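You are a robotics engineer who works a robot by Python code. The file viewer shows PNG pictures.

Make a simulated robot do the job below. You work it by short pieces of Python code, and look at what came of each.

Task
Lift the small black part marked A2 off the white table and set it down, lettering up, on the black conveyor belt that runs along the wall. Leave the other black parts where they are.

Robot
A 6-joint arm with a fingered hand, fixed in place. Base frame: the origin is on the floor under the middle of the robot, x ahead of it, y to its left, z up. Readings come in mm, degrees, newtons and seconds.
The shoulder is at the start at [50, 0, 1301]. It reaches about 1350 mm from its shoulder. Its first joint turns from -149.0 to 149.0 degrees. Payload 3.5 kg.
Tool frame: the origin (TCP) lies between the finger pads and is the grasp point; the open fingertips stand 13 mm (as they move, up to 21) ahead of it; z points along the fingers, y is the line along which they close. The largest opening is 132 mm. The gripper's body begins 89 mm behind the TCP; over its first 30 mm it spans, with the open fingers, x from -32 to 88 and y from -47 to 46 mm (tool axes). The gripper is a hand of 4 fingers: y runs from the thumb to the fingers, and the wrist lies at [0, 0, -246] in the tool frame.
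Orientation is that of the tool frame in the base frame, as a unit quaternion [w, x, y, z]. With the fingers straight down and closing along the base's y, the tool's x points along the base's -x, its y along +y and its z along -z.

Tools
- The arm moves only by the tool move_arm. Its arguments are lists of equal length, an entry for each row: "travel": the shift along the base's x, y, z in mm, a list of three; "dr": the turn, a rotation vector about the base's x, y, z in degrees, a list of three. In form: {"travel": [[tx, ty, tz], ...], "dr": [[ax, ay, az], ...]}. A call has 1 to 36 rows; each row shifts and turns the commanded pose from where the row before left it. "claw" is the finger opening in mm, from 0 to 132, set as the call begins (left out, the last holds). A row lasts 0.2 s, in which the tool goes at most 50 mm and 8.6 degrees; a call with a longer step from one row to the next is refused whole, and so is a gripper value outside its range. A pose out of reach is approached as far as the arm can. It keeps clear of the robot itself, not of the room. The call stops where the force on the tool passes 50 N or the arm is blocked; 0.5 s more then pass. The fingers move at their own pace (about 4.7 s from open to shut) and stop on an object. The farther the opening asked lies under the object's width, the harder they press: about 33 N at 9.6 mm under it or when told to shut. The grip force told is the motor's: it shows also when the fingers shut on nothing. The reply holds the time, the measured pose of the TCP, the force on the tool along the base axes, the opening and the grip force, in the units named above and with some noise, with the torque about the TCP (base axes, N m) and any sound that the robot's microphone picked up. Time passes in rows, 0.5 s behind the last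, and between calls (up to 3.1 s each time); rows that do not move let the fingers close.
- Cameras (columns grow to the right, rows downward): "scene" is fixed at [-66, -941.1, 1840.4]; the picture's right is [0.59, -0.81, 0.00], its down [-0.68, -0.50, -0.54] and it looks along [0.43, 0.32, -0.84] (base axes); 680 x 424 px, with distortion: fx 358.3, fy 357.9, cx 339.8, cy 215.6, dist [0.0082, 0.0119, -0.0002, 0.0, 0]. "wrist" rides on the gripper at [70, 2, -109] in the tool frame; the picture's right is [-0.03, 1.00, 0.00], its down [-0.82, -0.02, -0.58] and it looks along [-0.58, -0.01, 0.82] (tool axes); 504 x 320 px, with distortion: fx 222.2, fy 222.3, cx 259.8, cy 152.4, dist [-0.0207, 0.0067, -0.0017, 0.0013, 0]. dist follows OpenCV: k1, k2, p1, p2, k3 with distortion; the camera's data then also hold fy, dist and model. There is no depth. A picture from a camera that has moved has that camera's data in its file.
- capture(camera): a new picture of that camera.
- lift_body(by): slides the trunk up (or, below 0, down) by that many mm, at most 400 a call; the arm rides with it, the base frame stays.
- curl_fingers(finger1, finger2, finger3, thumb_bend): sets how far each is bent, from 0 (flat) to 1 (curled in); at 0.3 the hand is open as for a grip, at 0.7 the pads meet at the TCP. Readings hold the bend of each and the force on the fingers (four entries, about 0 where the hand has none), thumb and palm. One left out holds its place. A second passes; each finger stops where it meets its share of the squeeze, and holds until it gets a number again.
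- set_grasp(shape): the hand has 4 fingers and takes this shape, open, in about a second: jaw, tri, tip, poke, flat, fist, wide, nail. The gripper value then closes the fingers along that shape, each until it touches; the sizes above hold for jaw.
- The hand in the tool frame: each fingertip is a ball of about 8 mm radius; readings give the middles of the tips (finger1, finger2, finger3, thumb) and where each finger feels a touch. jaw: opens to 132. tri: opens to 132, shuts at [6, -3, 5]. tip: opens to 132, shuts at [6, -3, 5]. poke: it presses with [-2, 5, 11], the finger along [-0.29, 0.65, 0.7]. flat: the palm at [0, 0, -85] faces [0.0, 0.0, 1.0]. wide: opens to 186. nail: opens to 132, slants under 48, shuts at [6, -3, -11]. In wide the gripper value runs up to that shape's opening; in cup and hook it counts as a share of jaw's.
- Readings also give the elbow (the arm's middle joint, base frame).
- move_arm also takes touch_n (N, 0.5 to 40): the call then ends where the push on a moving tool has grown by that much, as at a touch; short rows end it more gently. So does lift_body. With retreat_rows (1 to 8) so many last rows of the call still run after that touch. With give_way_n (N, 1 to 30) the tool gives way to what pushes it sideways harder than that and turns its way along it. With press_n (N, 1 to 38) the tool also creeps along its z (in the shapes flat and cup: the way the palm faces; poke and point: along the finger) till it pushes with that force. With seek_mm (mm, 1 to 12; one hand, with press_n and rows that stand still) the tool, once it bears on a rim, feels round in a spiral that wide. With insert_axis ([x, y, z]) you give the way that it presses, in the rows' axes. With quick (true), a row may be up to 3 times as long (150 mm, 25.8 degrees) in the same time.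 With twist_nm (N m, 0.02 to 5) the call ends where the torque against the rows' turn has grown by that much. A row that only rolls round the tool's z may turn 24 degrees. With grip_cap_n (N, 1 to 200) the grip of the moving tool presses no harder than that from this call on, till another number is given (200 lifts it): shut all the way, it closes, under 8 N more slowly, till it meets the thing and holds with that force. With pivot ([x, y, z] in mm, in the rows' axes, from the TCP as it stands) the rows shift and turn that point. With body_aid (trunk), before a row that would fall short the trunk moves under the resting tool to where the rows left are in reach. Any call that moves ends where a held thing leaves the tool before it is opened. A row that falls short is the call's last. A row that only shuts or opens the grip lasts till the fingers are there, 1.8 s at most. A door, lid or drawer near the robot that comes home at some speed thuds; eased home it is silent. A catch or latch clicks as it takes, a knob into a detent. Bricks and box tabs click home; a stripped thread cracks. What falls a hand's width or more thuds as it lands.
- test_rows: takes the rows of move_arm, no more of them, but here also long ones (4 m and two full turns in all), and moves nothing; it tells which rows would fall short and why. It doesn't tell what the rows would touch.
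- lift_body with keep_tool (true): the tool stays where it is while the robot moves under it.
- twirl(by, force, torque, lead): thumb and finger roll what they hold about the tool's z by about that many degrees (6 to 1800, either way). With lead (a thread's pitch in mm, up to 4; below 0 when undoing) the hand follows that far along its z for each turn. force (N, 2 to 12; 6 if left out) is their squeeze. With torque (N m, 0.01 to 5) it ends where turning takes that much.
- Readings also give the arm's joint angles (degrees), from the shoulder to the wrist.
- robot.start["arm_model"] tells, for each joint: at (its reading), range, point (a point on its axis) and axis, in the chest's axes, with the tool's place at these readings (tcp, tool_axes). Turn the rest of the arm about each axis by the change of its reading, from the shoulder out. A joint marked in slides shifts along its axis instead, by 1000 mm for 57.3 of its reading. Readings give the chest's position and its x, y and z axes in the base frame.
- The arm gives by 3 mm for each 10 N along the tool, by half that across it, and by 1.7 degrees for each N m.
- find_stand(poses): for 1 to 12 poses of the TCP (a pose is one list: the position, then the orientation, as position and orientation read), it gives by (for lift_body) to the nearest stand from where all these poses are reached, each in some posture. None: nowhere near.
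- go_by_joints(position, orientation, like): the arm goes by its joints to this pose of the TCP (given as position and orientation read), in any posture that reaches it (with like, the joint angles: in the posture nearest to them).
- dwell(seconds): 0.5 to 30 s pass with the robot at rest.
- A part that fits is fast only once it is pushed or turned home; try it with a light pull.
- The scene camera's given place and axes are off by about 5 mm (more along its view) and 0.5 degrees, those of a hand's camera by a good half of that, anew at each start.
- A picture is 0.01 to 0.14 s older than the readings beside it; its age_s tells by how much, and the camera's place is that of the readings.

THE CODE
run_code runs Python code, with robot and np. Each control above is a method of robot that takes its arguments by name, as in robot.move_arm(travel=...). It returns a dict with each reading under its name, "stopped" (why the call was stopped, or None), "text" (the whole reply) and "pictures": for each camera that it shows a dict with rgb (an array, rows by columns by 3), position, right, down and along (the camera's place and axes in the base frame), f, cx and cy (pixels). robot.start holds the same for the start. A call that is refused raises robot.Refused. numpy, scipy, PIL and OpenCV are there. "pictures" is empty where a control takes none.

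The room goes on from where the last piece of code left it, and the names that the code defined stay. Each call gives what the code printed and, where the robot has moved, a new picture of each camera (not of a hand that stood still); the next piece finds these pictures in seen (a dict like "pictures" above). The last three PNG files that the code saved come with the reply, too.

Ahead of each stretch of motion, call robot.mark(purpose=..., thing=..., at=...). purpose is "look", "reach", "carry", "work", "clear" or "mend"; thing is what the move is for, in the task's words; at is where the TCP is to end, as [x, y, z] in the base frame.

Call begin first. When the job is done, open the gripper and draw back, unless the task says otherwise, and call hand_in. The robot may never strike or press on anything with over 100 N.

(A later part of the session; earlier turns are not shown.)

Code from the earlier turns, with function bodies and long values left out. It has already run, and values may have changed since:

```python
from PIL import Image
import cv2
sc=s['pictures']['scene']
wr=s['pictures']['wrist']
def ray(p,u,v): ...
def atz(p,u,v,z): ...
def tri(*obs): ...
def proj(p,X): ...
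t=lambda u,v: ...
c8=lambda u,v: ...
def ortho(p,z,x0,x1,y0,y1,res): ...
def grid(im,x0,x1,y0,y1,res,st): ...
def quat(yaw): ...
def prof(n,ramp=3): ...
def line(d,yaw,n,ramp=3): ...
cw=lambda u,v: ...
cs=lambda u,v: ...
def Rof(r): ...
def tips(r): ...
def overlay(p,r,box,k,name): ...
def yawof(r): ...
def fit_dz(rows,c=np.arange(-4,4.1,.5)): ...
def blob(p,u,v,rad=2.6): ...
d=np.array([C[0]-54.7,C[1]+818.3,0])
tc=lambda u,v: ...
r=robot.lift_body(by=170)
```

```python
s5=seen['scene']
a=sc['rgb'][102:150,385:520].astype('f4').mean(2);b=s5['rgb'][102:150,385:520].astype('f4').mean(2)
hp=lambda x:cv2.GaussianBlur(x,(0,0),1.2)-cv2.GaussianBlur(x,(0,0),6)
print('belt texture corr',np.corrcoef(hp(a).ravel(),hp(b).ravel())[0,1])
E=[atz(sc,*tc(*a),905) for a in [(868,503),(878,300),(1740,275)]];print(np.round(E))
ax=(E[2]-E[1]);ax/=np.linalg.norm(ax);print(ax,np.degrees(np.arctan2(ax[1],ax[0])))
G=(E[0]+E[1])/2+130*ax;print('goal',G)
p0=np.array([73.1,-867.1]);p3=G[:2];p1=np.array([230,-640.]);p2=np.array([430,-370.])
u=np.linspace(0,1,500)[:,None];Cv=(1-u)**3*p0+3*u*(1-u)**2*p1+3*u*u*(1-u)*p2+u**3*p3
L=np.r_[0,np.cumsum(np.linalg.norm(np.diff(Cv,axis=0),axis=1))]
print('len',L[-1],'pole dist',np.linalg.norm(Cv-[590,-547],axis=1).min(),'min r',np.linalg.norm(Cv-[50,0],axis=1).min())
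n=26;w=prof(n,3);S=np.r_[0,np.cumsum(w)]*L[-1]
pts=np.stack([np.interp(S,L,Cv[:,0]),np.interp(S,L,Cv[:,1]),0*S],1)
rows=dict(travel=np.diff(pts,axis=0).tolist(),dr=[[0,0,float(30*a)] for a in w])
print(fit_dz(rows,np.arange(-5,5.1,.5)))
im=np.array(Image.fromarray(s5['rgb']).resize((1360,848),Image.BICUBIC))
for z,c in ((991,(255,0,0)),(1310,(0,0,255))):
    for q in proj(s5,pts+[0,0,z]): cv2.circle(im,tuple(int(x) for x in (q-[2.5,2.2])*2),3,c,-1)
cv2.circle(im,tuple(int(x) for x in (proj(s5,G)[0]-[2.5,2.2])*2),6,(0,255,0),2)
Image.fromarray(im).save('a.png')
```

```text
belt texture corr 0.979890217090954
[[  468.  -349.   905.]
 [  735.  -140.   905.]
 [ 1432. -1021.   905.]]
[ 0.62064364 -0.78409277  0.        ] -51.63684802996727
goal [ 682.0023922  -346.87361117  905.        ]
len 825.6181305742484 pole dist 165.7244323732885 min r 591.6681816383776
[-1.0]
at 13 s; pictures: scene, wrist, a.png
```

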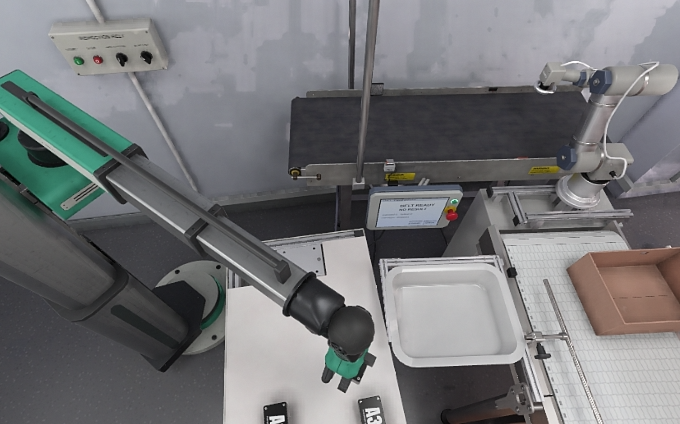

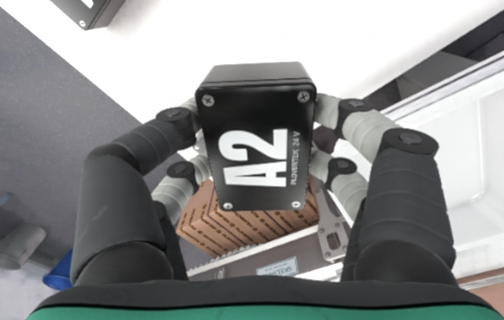

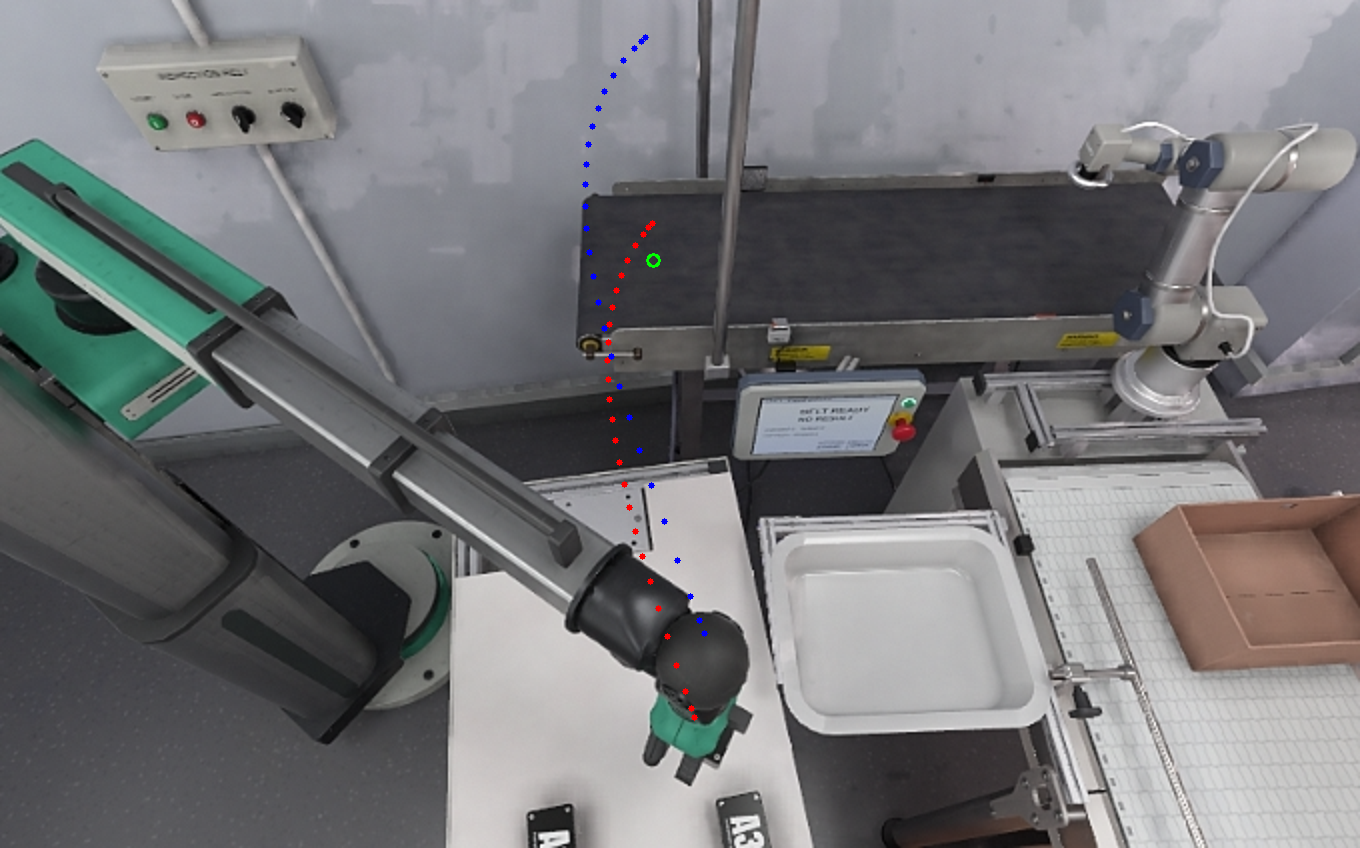

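```python
import time
T=np.diff(pts,axis=0);DR=[[0,0,float(30*a)] for a in w]
def okrow(k,dz):
    TT=T[:k+1].copy();TT[k,2]=dz
    return robot.test_rows(travel=TT.tolist(),dr=DR[:k+1])['text'].startswith('every')
t0=time.time();band=[]
for k in range(n):
    c=next((c for c in (0,1,-1,2,-2,3,-3) if okrow(k,c)),None)
    if c is None: print('none',k);break
    e=[]
    for sg in (-1,1):
        a,b=c,c+sg*6
        for _ in range(4):
            m=(a+b)/2
            if okrow(k,m):a=m
            else:b=m
        e.append((a+b)/2)
    T[k,2]=np.mean(e);band.append(e)
    print(k,np.round(e,1),round(T[:k+1,2].sum(),1),round(time.time()-t0))
    if time.time()-t0>200:break
```

```text
0 [-2.8  2.1] -0.4 2
1 [-2.8  2.4] -0.6 3
2 [-1.7  3.6] 0.4 5
3 [-2.8  2.4] 0.2 7
4 [-1.3  3.9] 1.5 9
5 [-2.4  2.4] 1.5 11
6 [-2.8  2.4] 1.3 12
7 [-3.2  1.7] 0.6 15
8 [-1.7  3.2] 1.3 17
9 [-3.2  1.7] 0.6 19
10 [-2.4  2.8] 0.8 21
11 [-3.2  1.7] 0.0 24
12 [-3.2  1.7] -0.8 26
13 [-3.6  1.3] -1.9 28
14 [-2.4  2.8] -1.7 30
15 [-3.9  0.9] -3.2 32
16 [-2.1  3.2] -2.6 34
17 [-2.4  2.8] -2.4 36
18 [-2.4  2.8] -2.2 39
19 [-0.9  3.9] -0.8 42
20 [-4.3  0.9] -2.4 44
21 [-1.3  3.6] -1.3 47
22 [-2.8  2.4] -1.5 49
23 [-2.8  2.4] -1.7 52
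24 [-3.2  1.7] -2.4 56
25 [-2.1  2.8] -2.1 59
at 13 s; pictures: scene, wrist
```

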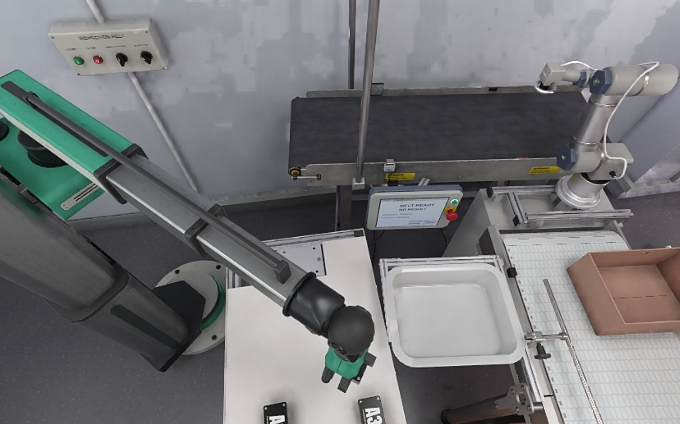

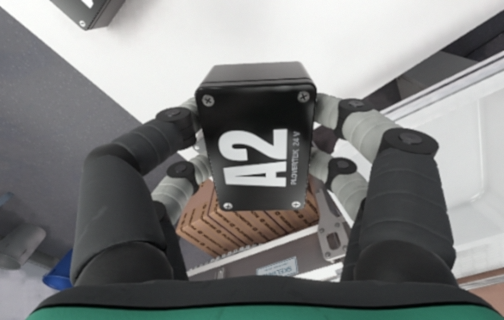

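```python
def polar(a,rr): return [50+rr*np.cos(np.radians(a)),-rr*np.sin(np.radians(a))]
def like(p,yaw):
    a=-np.degrees(np.arctan2(p[1],p[0]-50));rr=np.hypot(p[0]-50,p[1]);e=(rr-480)/17.45
    return [float(x) for x in (a,0,e/2+.8,e/2-.8,0,-90,-90-a-yaw)]
via=polar(45,590);goal=[682.,-347.]
print(via,like(via,-58),like(goal,-51.6))
robot.mark(purpose='carry',thing='small black part marked A2',at=goal+[930])
r=robot.go_by_joints(position=via+[1014.6],orientation=quat(-58),like=like(via,-58));print(r['text'])
if r['stopped'] is None and r['gripper_width']>48:
    r=robot.go_by_joints(position=goal+[1014.6],orientation=quat(-51.6),like=like(goal,-51.6));print(r['text'])
```

```text
[np.float64(467.19300090006305), np.float64(-417.193000900063)] [45.0, 0.0, 3.951862464183381, 2.351862464183381, 0.0, -90.0, -77.0] [28.769015215154997, 0.0, 7.705285161273564, 6.105285161273565, 0.0, -90.0, -67.16901521515499]
time: 16.3
position: [467.0, -417.1, 1015.8]
orientation: [-0.001, 0.485, 0.875, 0.002]
ft_force: [0.3, -0.4, -0.2]
wrist_torque: [0.02, 0.01, -0.02]
gripper_width: 50.9
finger_force: 20.2
shape: jaw
bend: [0.57, 0.56, 0.55, 0.53]
finger forces: [16.1, 16.8, 18.0, 0.0, 14.9, 0.0]
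fingertips: [[19.0, 31.4, 5.2], [-17.9, 31.3, 4.6], [-18.0, -33.9, 4.9], [17.8, -34.1, 5.3]]
touch: [[18.2, 26.0, 5.3], [-18.0, 25.8, 4.8], [-17.9, -28.9, 4.2], [18.8, -29.3, 4.4]]
joint angles: [45.0, 0.0, 3.8, 2.5, 0.1, -90.2, -77.0]
elbow: [395.4, -344.6, 1262.3]
trunk travel left (down, up): [-926.0, 44.0]
chest position: [0.6, 0.1, 1260.9]
chest axes: [[1.0, 0.0, -0.0001], [0.0, 1.0, 0.0], [0.0001, 0.0, 1.0]]
time: 18.0
position: [680.9, -346.8, 1015.7]
orientation: [-0.001, 0.436, 0.9, -0.001]
ft_force: [-1.2, -0.6, -1.0]
wrist_torque: [-0.03, 0.0, -0.04]
gripper_width: 50.8
finger_force: 20.0
shape: jaw
bend: [0.56, 0.56, 0.55, 0.53]
finger forces: [17.1, 17.1, 17.9, 0.0, 16.4, 0.1]
fingertips: [[19.0, 31.4, 5.2], [-17.9, 31.3, 4.6], [-17.9, -32.8, 5.5], [17.8, -34.1, 5.3]]
touch: [[18.4, 26.1, 5.4], [-18.2, 25.5, 3.8], [-18.2, -29.6, 4.6], [18.5, -28.6, 5.2]]
joint angles: [28.8, 0.0, 7.5, 6.3, 0.0, -90.0, -67.1]
elbow: [595.7, -299.6, 1265.4]
trunk travel left (down, up): [-926.0, 44.0]
chest position: [0.4, 0.0, 1260.9]
chest axes: [[1.0, 0.0001, 0.0001], [-0.0001, 1.0, 0.0001], [-0.0001, -0.0001, 1.0]]
at 18 s; pictures: scene, wrist
```

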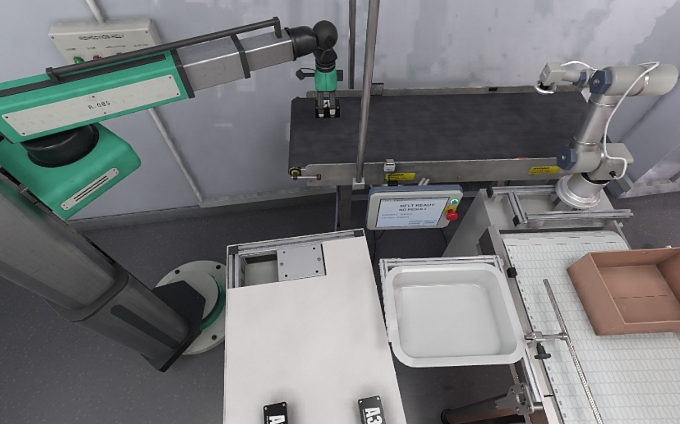

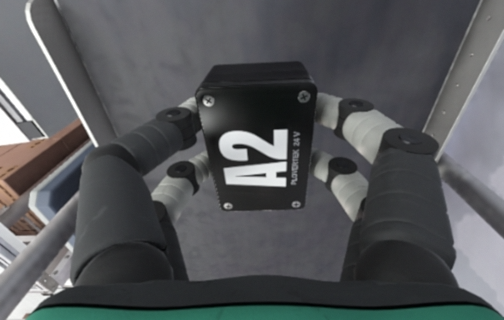

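```python
w6=seen['wrist']
B=(440,860,-600,-140,1)
ims=[]
for z in range(880,941,5):
    a=ortho(wr,z,*B).astype('f4').mean(2);b=ortho(w6,z,*B).astype('f4').mean(2)
    h=lambda x:cv2.GaussianBlur(x,(0,0),2.5)-cv2.GaussianBlur(x,(0,0),9)
    X,Y=np.meshgrid(np.arange(440,860),np.arange(-140,-600,-1))
    s_=(X-681)*.62-(Y+347)*.784;n_=(X-681)*.784+(Y+347)*.62
    m=(s_>-60)&(s_<-25)&(n_>-130)&(n_<30)
    print(z,round(float(np.corrcoef(h(a)[m],h(b)[m])[0,1]),2),end='; ')
Image.fromarray(np.hstack([grid(ortho(wr,905,*B),*B,50),grid(ortho(w6,905,*B),*B,50)])).resize((1680,920)).save('a.png')
Image.fromarray(w6['rgb']).resize((1512,960),Image.BICUBIC).save('b.png')
```

```text
880 -0.17; 885 -0.18; 890 -0.2; 895 -0.19; 900 -0.12; 905 -0.1; 910 -0.21; 915 -0.3; 920 -0.3; 925 -0.3; 930 -0.29; 935 -0.24; 940 -0.21;
at 18 s; pictures: a.png, b.png
```

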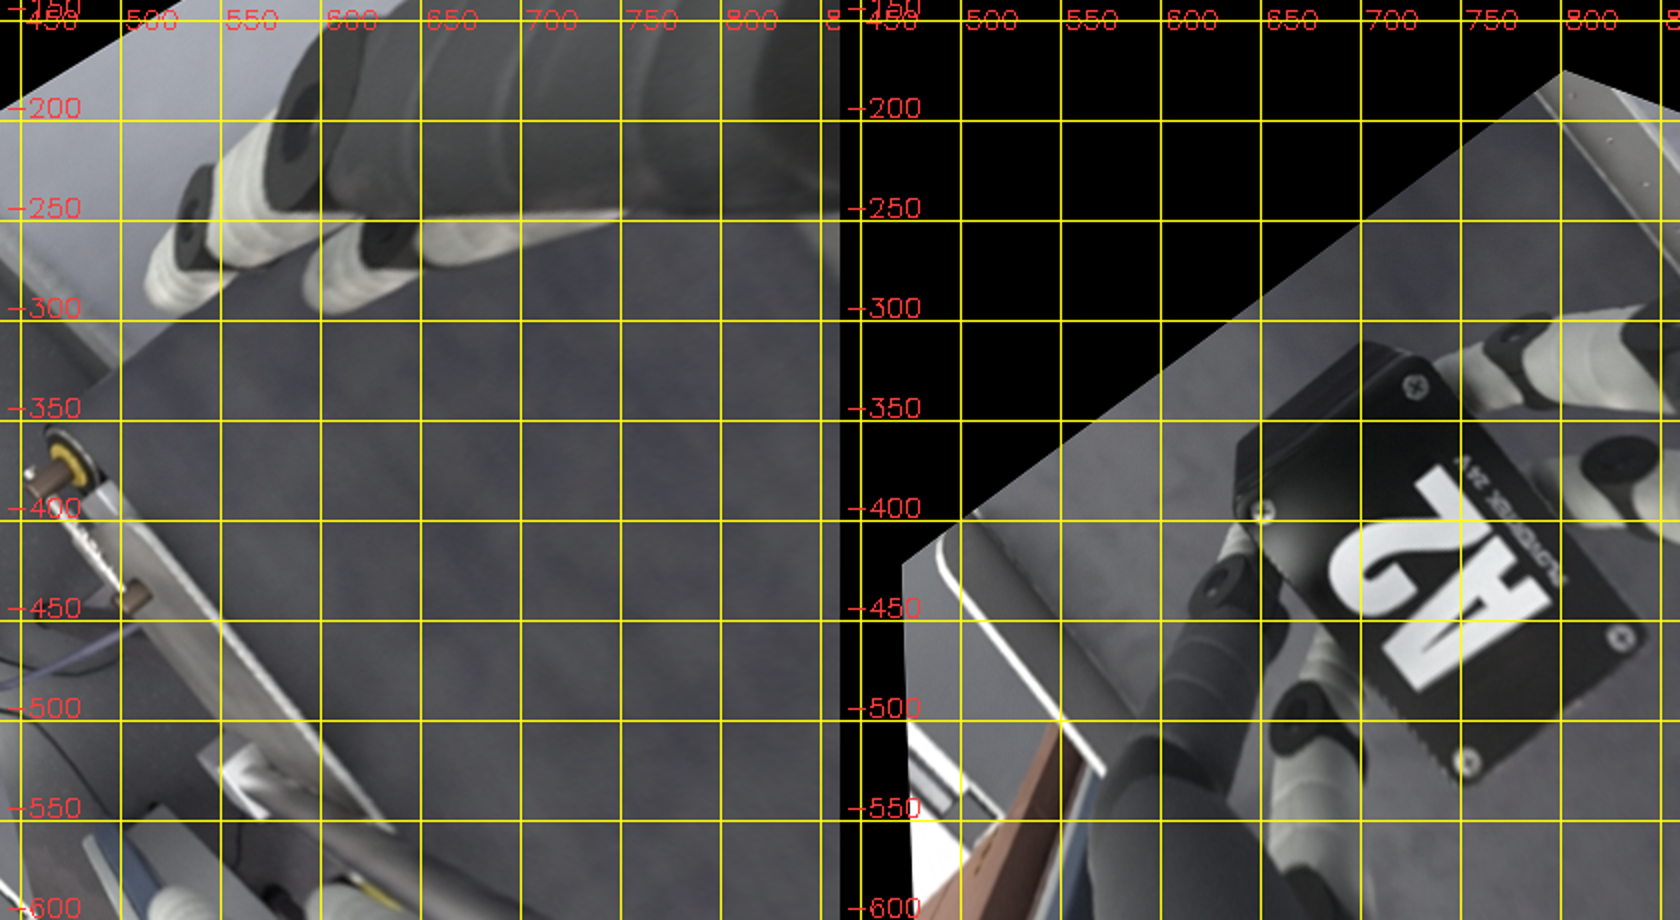

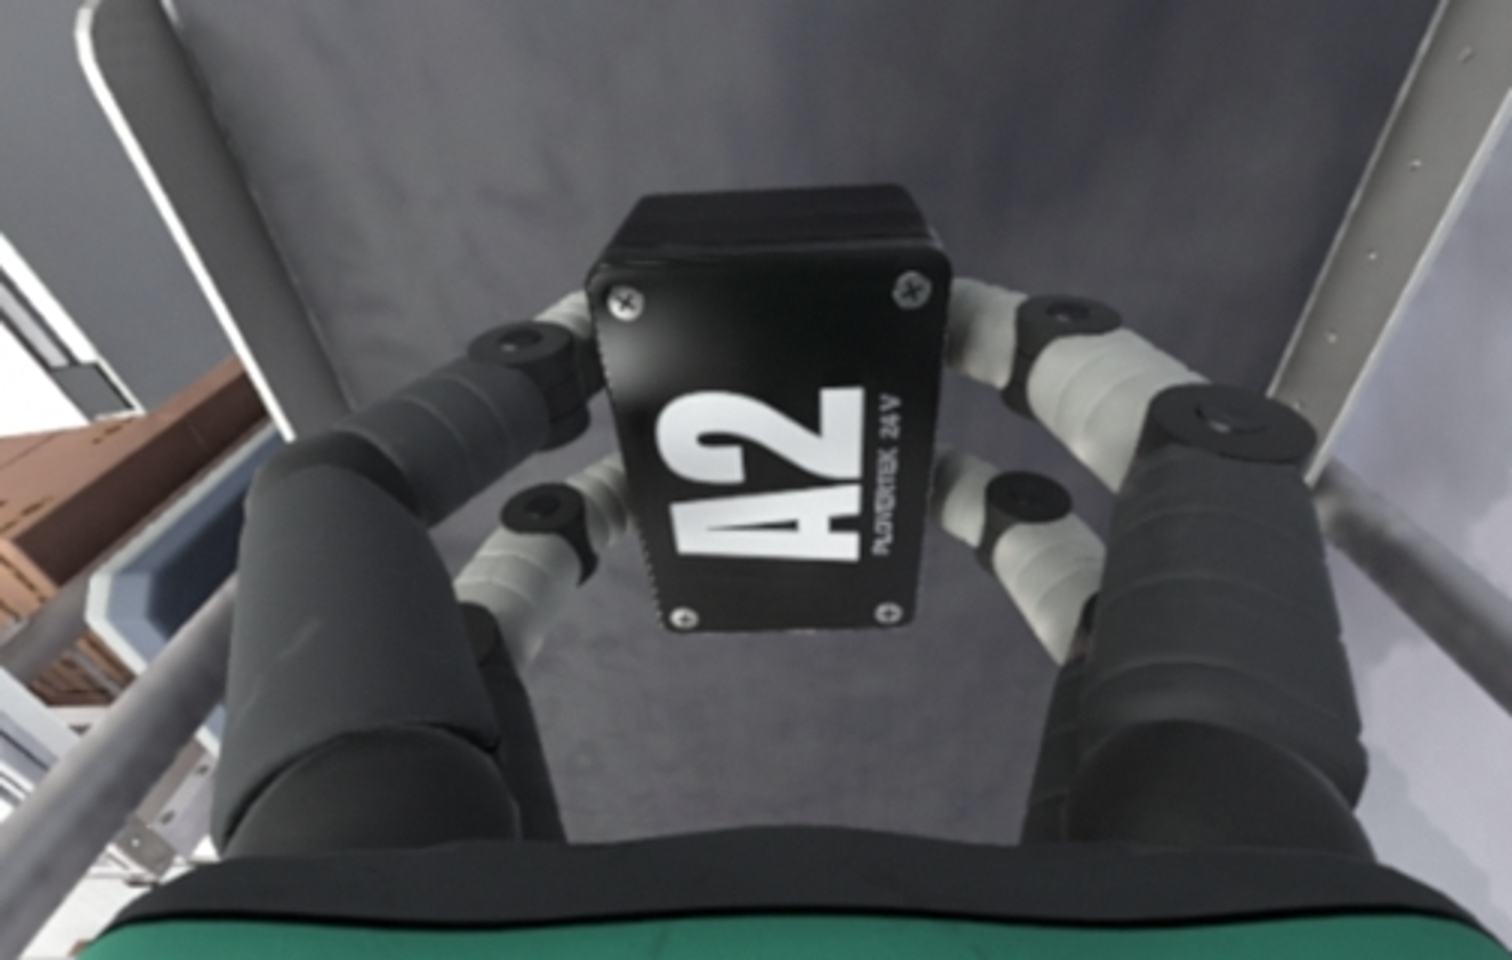

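```python
robot.mark(purpose='carry',thing='small black part marked A2',at=[681,-347,923])
r=robot.lift_body(by=-72);print(r['position'],r['ft_force'],r['stopped'])
if r['stopped'] is None and r['ft_force'][2]<2:
    r=robot.lift_body(by=-35,touch_n=3);print(r['text'])
```

```text
[681.8, -346.5, 942.8] [-0.1, 0.3, 0.3] None
time: 21.1
position: [681.8, -346.5, 931.4]
orientation: [0.001, 0.436, 0.9, 0.0]
ft_force: [-0.8, 1.4, -0.3]
wrist_torque: [-0.01, -0.04, 0.01]
gripper_width: 51.0
finger_force: 19.7
shape: jaw
bend: [0.56, 0.56, 0.55, 0.53]
finger forces: [18.7, 18.2, 19.8, 0.0, 17.1, 0.0]
fingertips: [[18.2, 30.8, 4.2], [-18.2, 31.3, 5.1], [-17.9, -32.8, 5.5], [17.5, -33.8, 4.0]]
touch: [[17.9, 25.8, 4.0], [-18.7, 26.4, 5.2], [-17.8, -27.4, 5.4], [17.9, -29.0, 3.8]]
joint angles: [28.8, 0.0, 7.5, 6.3, 0.1, -89.9, -67.1]
elbow: [594.3, -298.9, 1174.2]
trunk travel left (down, up): [-841.0, 129.0]
chest position: [-0.2, -0.1, 1176.0]
chest axes: [[1.0, 0.0, 0.0004], [0.0, 1.0, -0.0002], [-0.0004, 0.0002, 1.0]]
stopped: the force on the tool changed by as much as was asked; the commanded pose is now the measured one
at 21 s; pictures: scene, wrist
```

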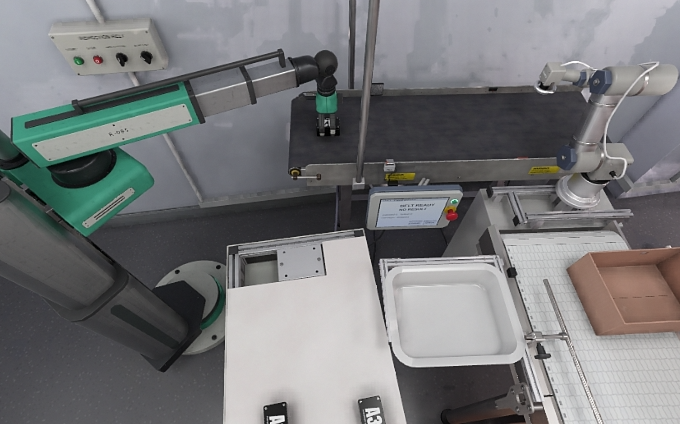

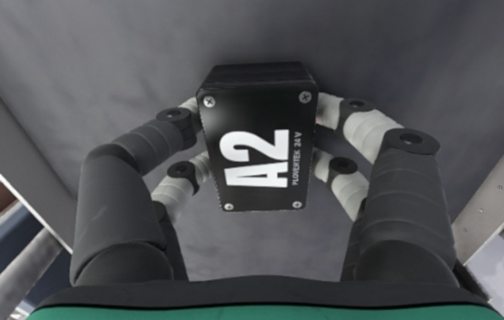

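```python
w7=seen['wrist']
m=(s_>-35)&(s_<-15)&(abs(n_)>50)&(abs(n_)<110)|((s_>-55)&(s_<-35)&(abs(n_)>45)&(abs(n_)<105))
for z in range(894,920,2):
    a=ortho(w7,z,*B).astype('f4').mean(2);b=ortho(w6,z,*B).astype('f4').mean(2)
    h=lambda x:cv2.GaussianBlur(x,(0,0),1.2)-cv2.GaussianBlur(x,(0,0),3.5)
    print(z,round(float(np.corrcoef(h(a)[m],h(b)[m])[0,1]),2),end='; ')
print('base of part',r['position'][2]-23.6)
Image.fromarray(w7['rgb']).resize((1512,960),Image.BICUBIC).save('b.png')
```

```text
894 0.24; 896 0.27; 898 0.3; 900 0.35; 902 0.41; 904 0.46; 906 0.48; 908 0.49; 910 0.46; 912 0.39; 914 0.29; 916 0.18; 918 0.1; base of part 907.8
at 21 s; pictures: b.png
```

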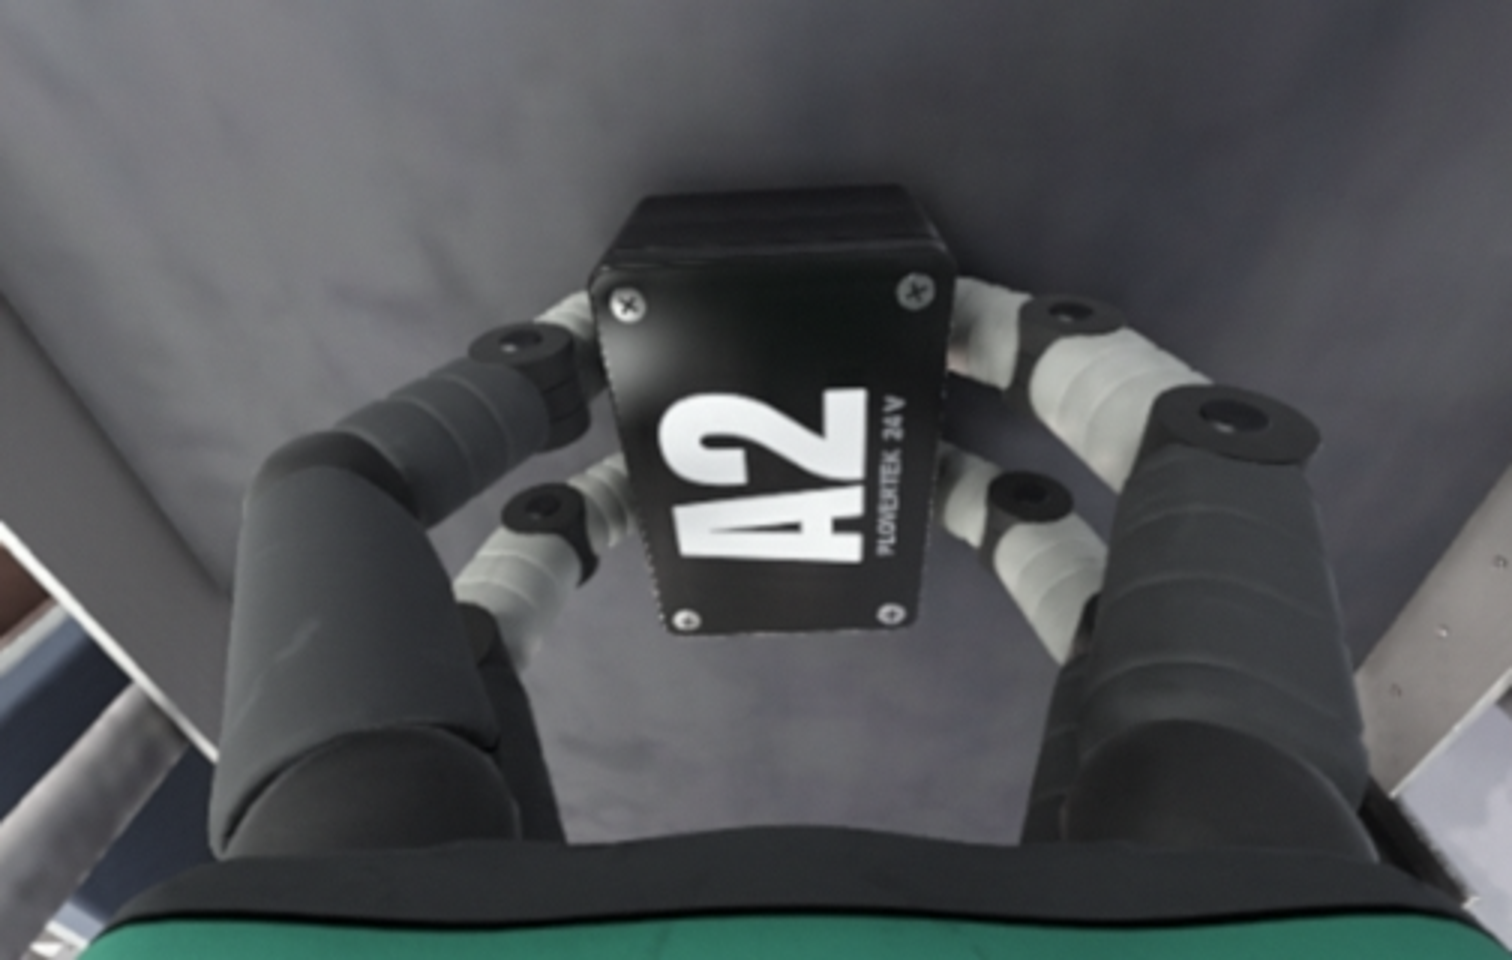

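```python
robot.mark(purpose='clear',thing='small black part marked A2',at=[682,-347,1046])
r=robot.move_arm(travel=[[0,0,0]],dr=[[0,0,0]],claw=90);print(r['text'])
if r['gripper_width']>75:
    r=robot.lift_body(by=115);print(r['text'])
```

```text
time: 22.7
position: [682.2, -346.7, 931.2]
orientation: [0.001, 0.436, 0.9, 0.0]
ft_force: [-0.5, -0.6, -0.5]
mean force: [-0.07, -0.1, 0.26]
wrist_torque: [0.02, 0.02, -0.03]
gripper_width: 88.2
finger_force: 0.1
shape: jaw
bend: [0.43, 0.43, 0.43, 0.44]
finger forces: [0.0, 0.0, 0.0, 0.0, 0.0, 0.1]
fingertips: [[18.9, 52.1, 4.9], [-18.1, 53.2, 5.3], [-17.6, -53.0, 5.4], [17.7, -51.6, 4.5]]
joint angles: [28.8, 0.0, 7.5, 6.3, 0.1, -89.9, -67.1]
elbow: [595.1, -301.7, 1177.4]
joints allow a turn about the tool's z of: [240.0, -100.0]
trunk travel left (down, up): [-841.0, 129.0]
chest position: [0.2, -0.3, 1176.2]
chest axes: [[1.0, 0.0, 0.0], [0.0, 1.0, 0.0], [0.0, 0.0, 1.0]]
time: 24.4
position: [681.5, -348.1, 1045.3]
orientation: [0.001, 0.436, 0.9, 0.0]
ft_force: [0.9, -0.2, -0.4]
wrist_torque: [-0.03, -0.02, 0.0]
gripper_width: 88.0
finger_force: 0.1
shape: jaw
bend: [0.43, 0.43, 0.43, 0.44]
finger forces: [0.0, 0.0, 0.0, 0.0, 0.1, 0.0]
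fingertips: [[18.9, 52.1, 4.9], [-18.1, 53.2, 5.3], [-17.6, -53.0, 5.4], [17.7, -51.6, 4.5]]
joint angles: [28.8, 0.0, 7.5, 6.3, 0.1, -89.9, -67.1]
elbow: [594.0, -299.5, 1292.4]
trunk travel left (down, up): [-956.0, 14.0]
chest position: [0.5, 0.1, 1291.3]
chest axes: [[1.0, 0.0, 0.0002], [0.0, 1.0, 0.0], [-0.0002, 0.0, 1.0]]
at 24 s; pictures: scene, wrist
```

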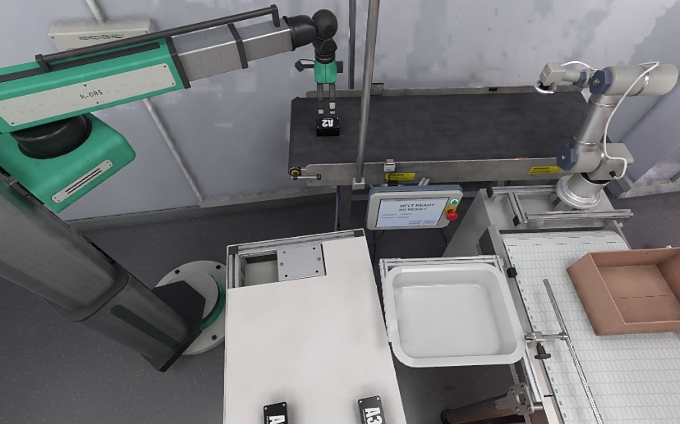

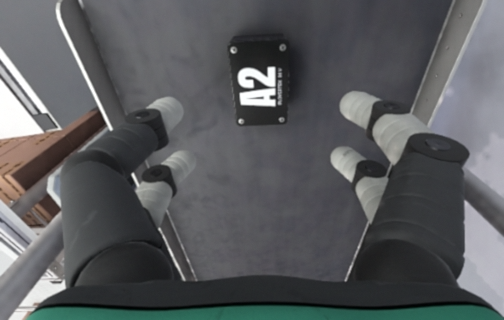

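Request:
hand_in()

```text
Handed in.
```

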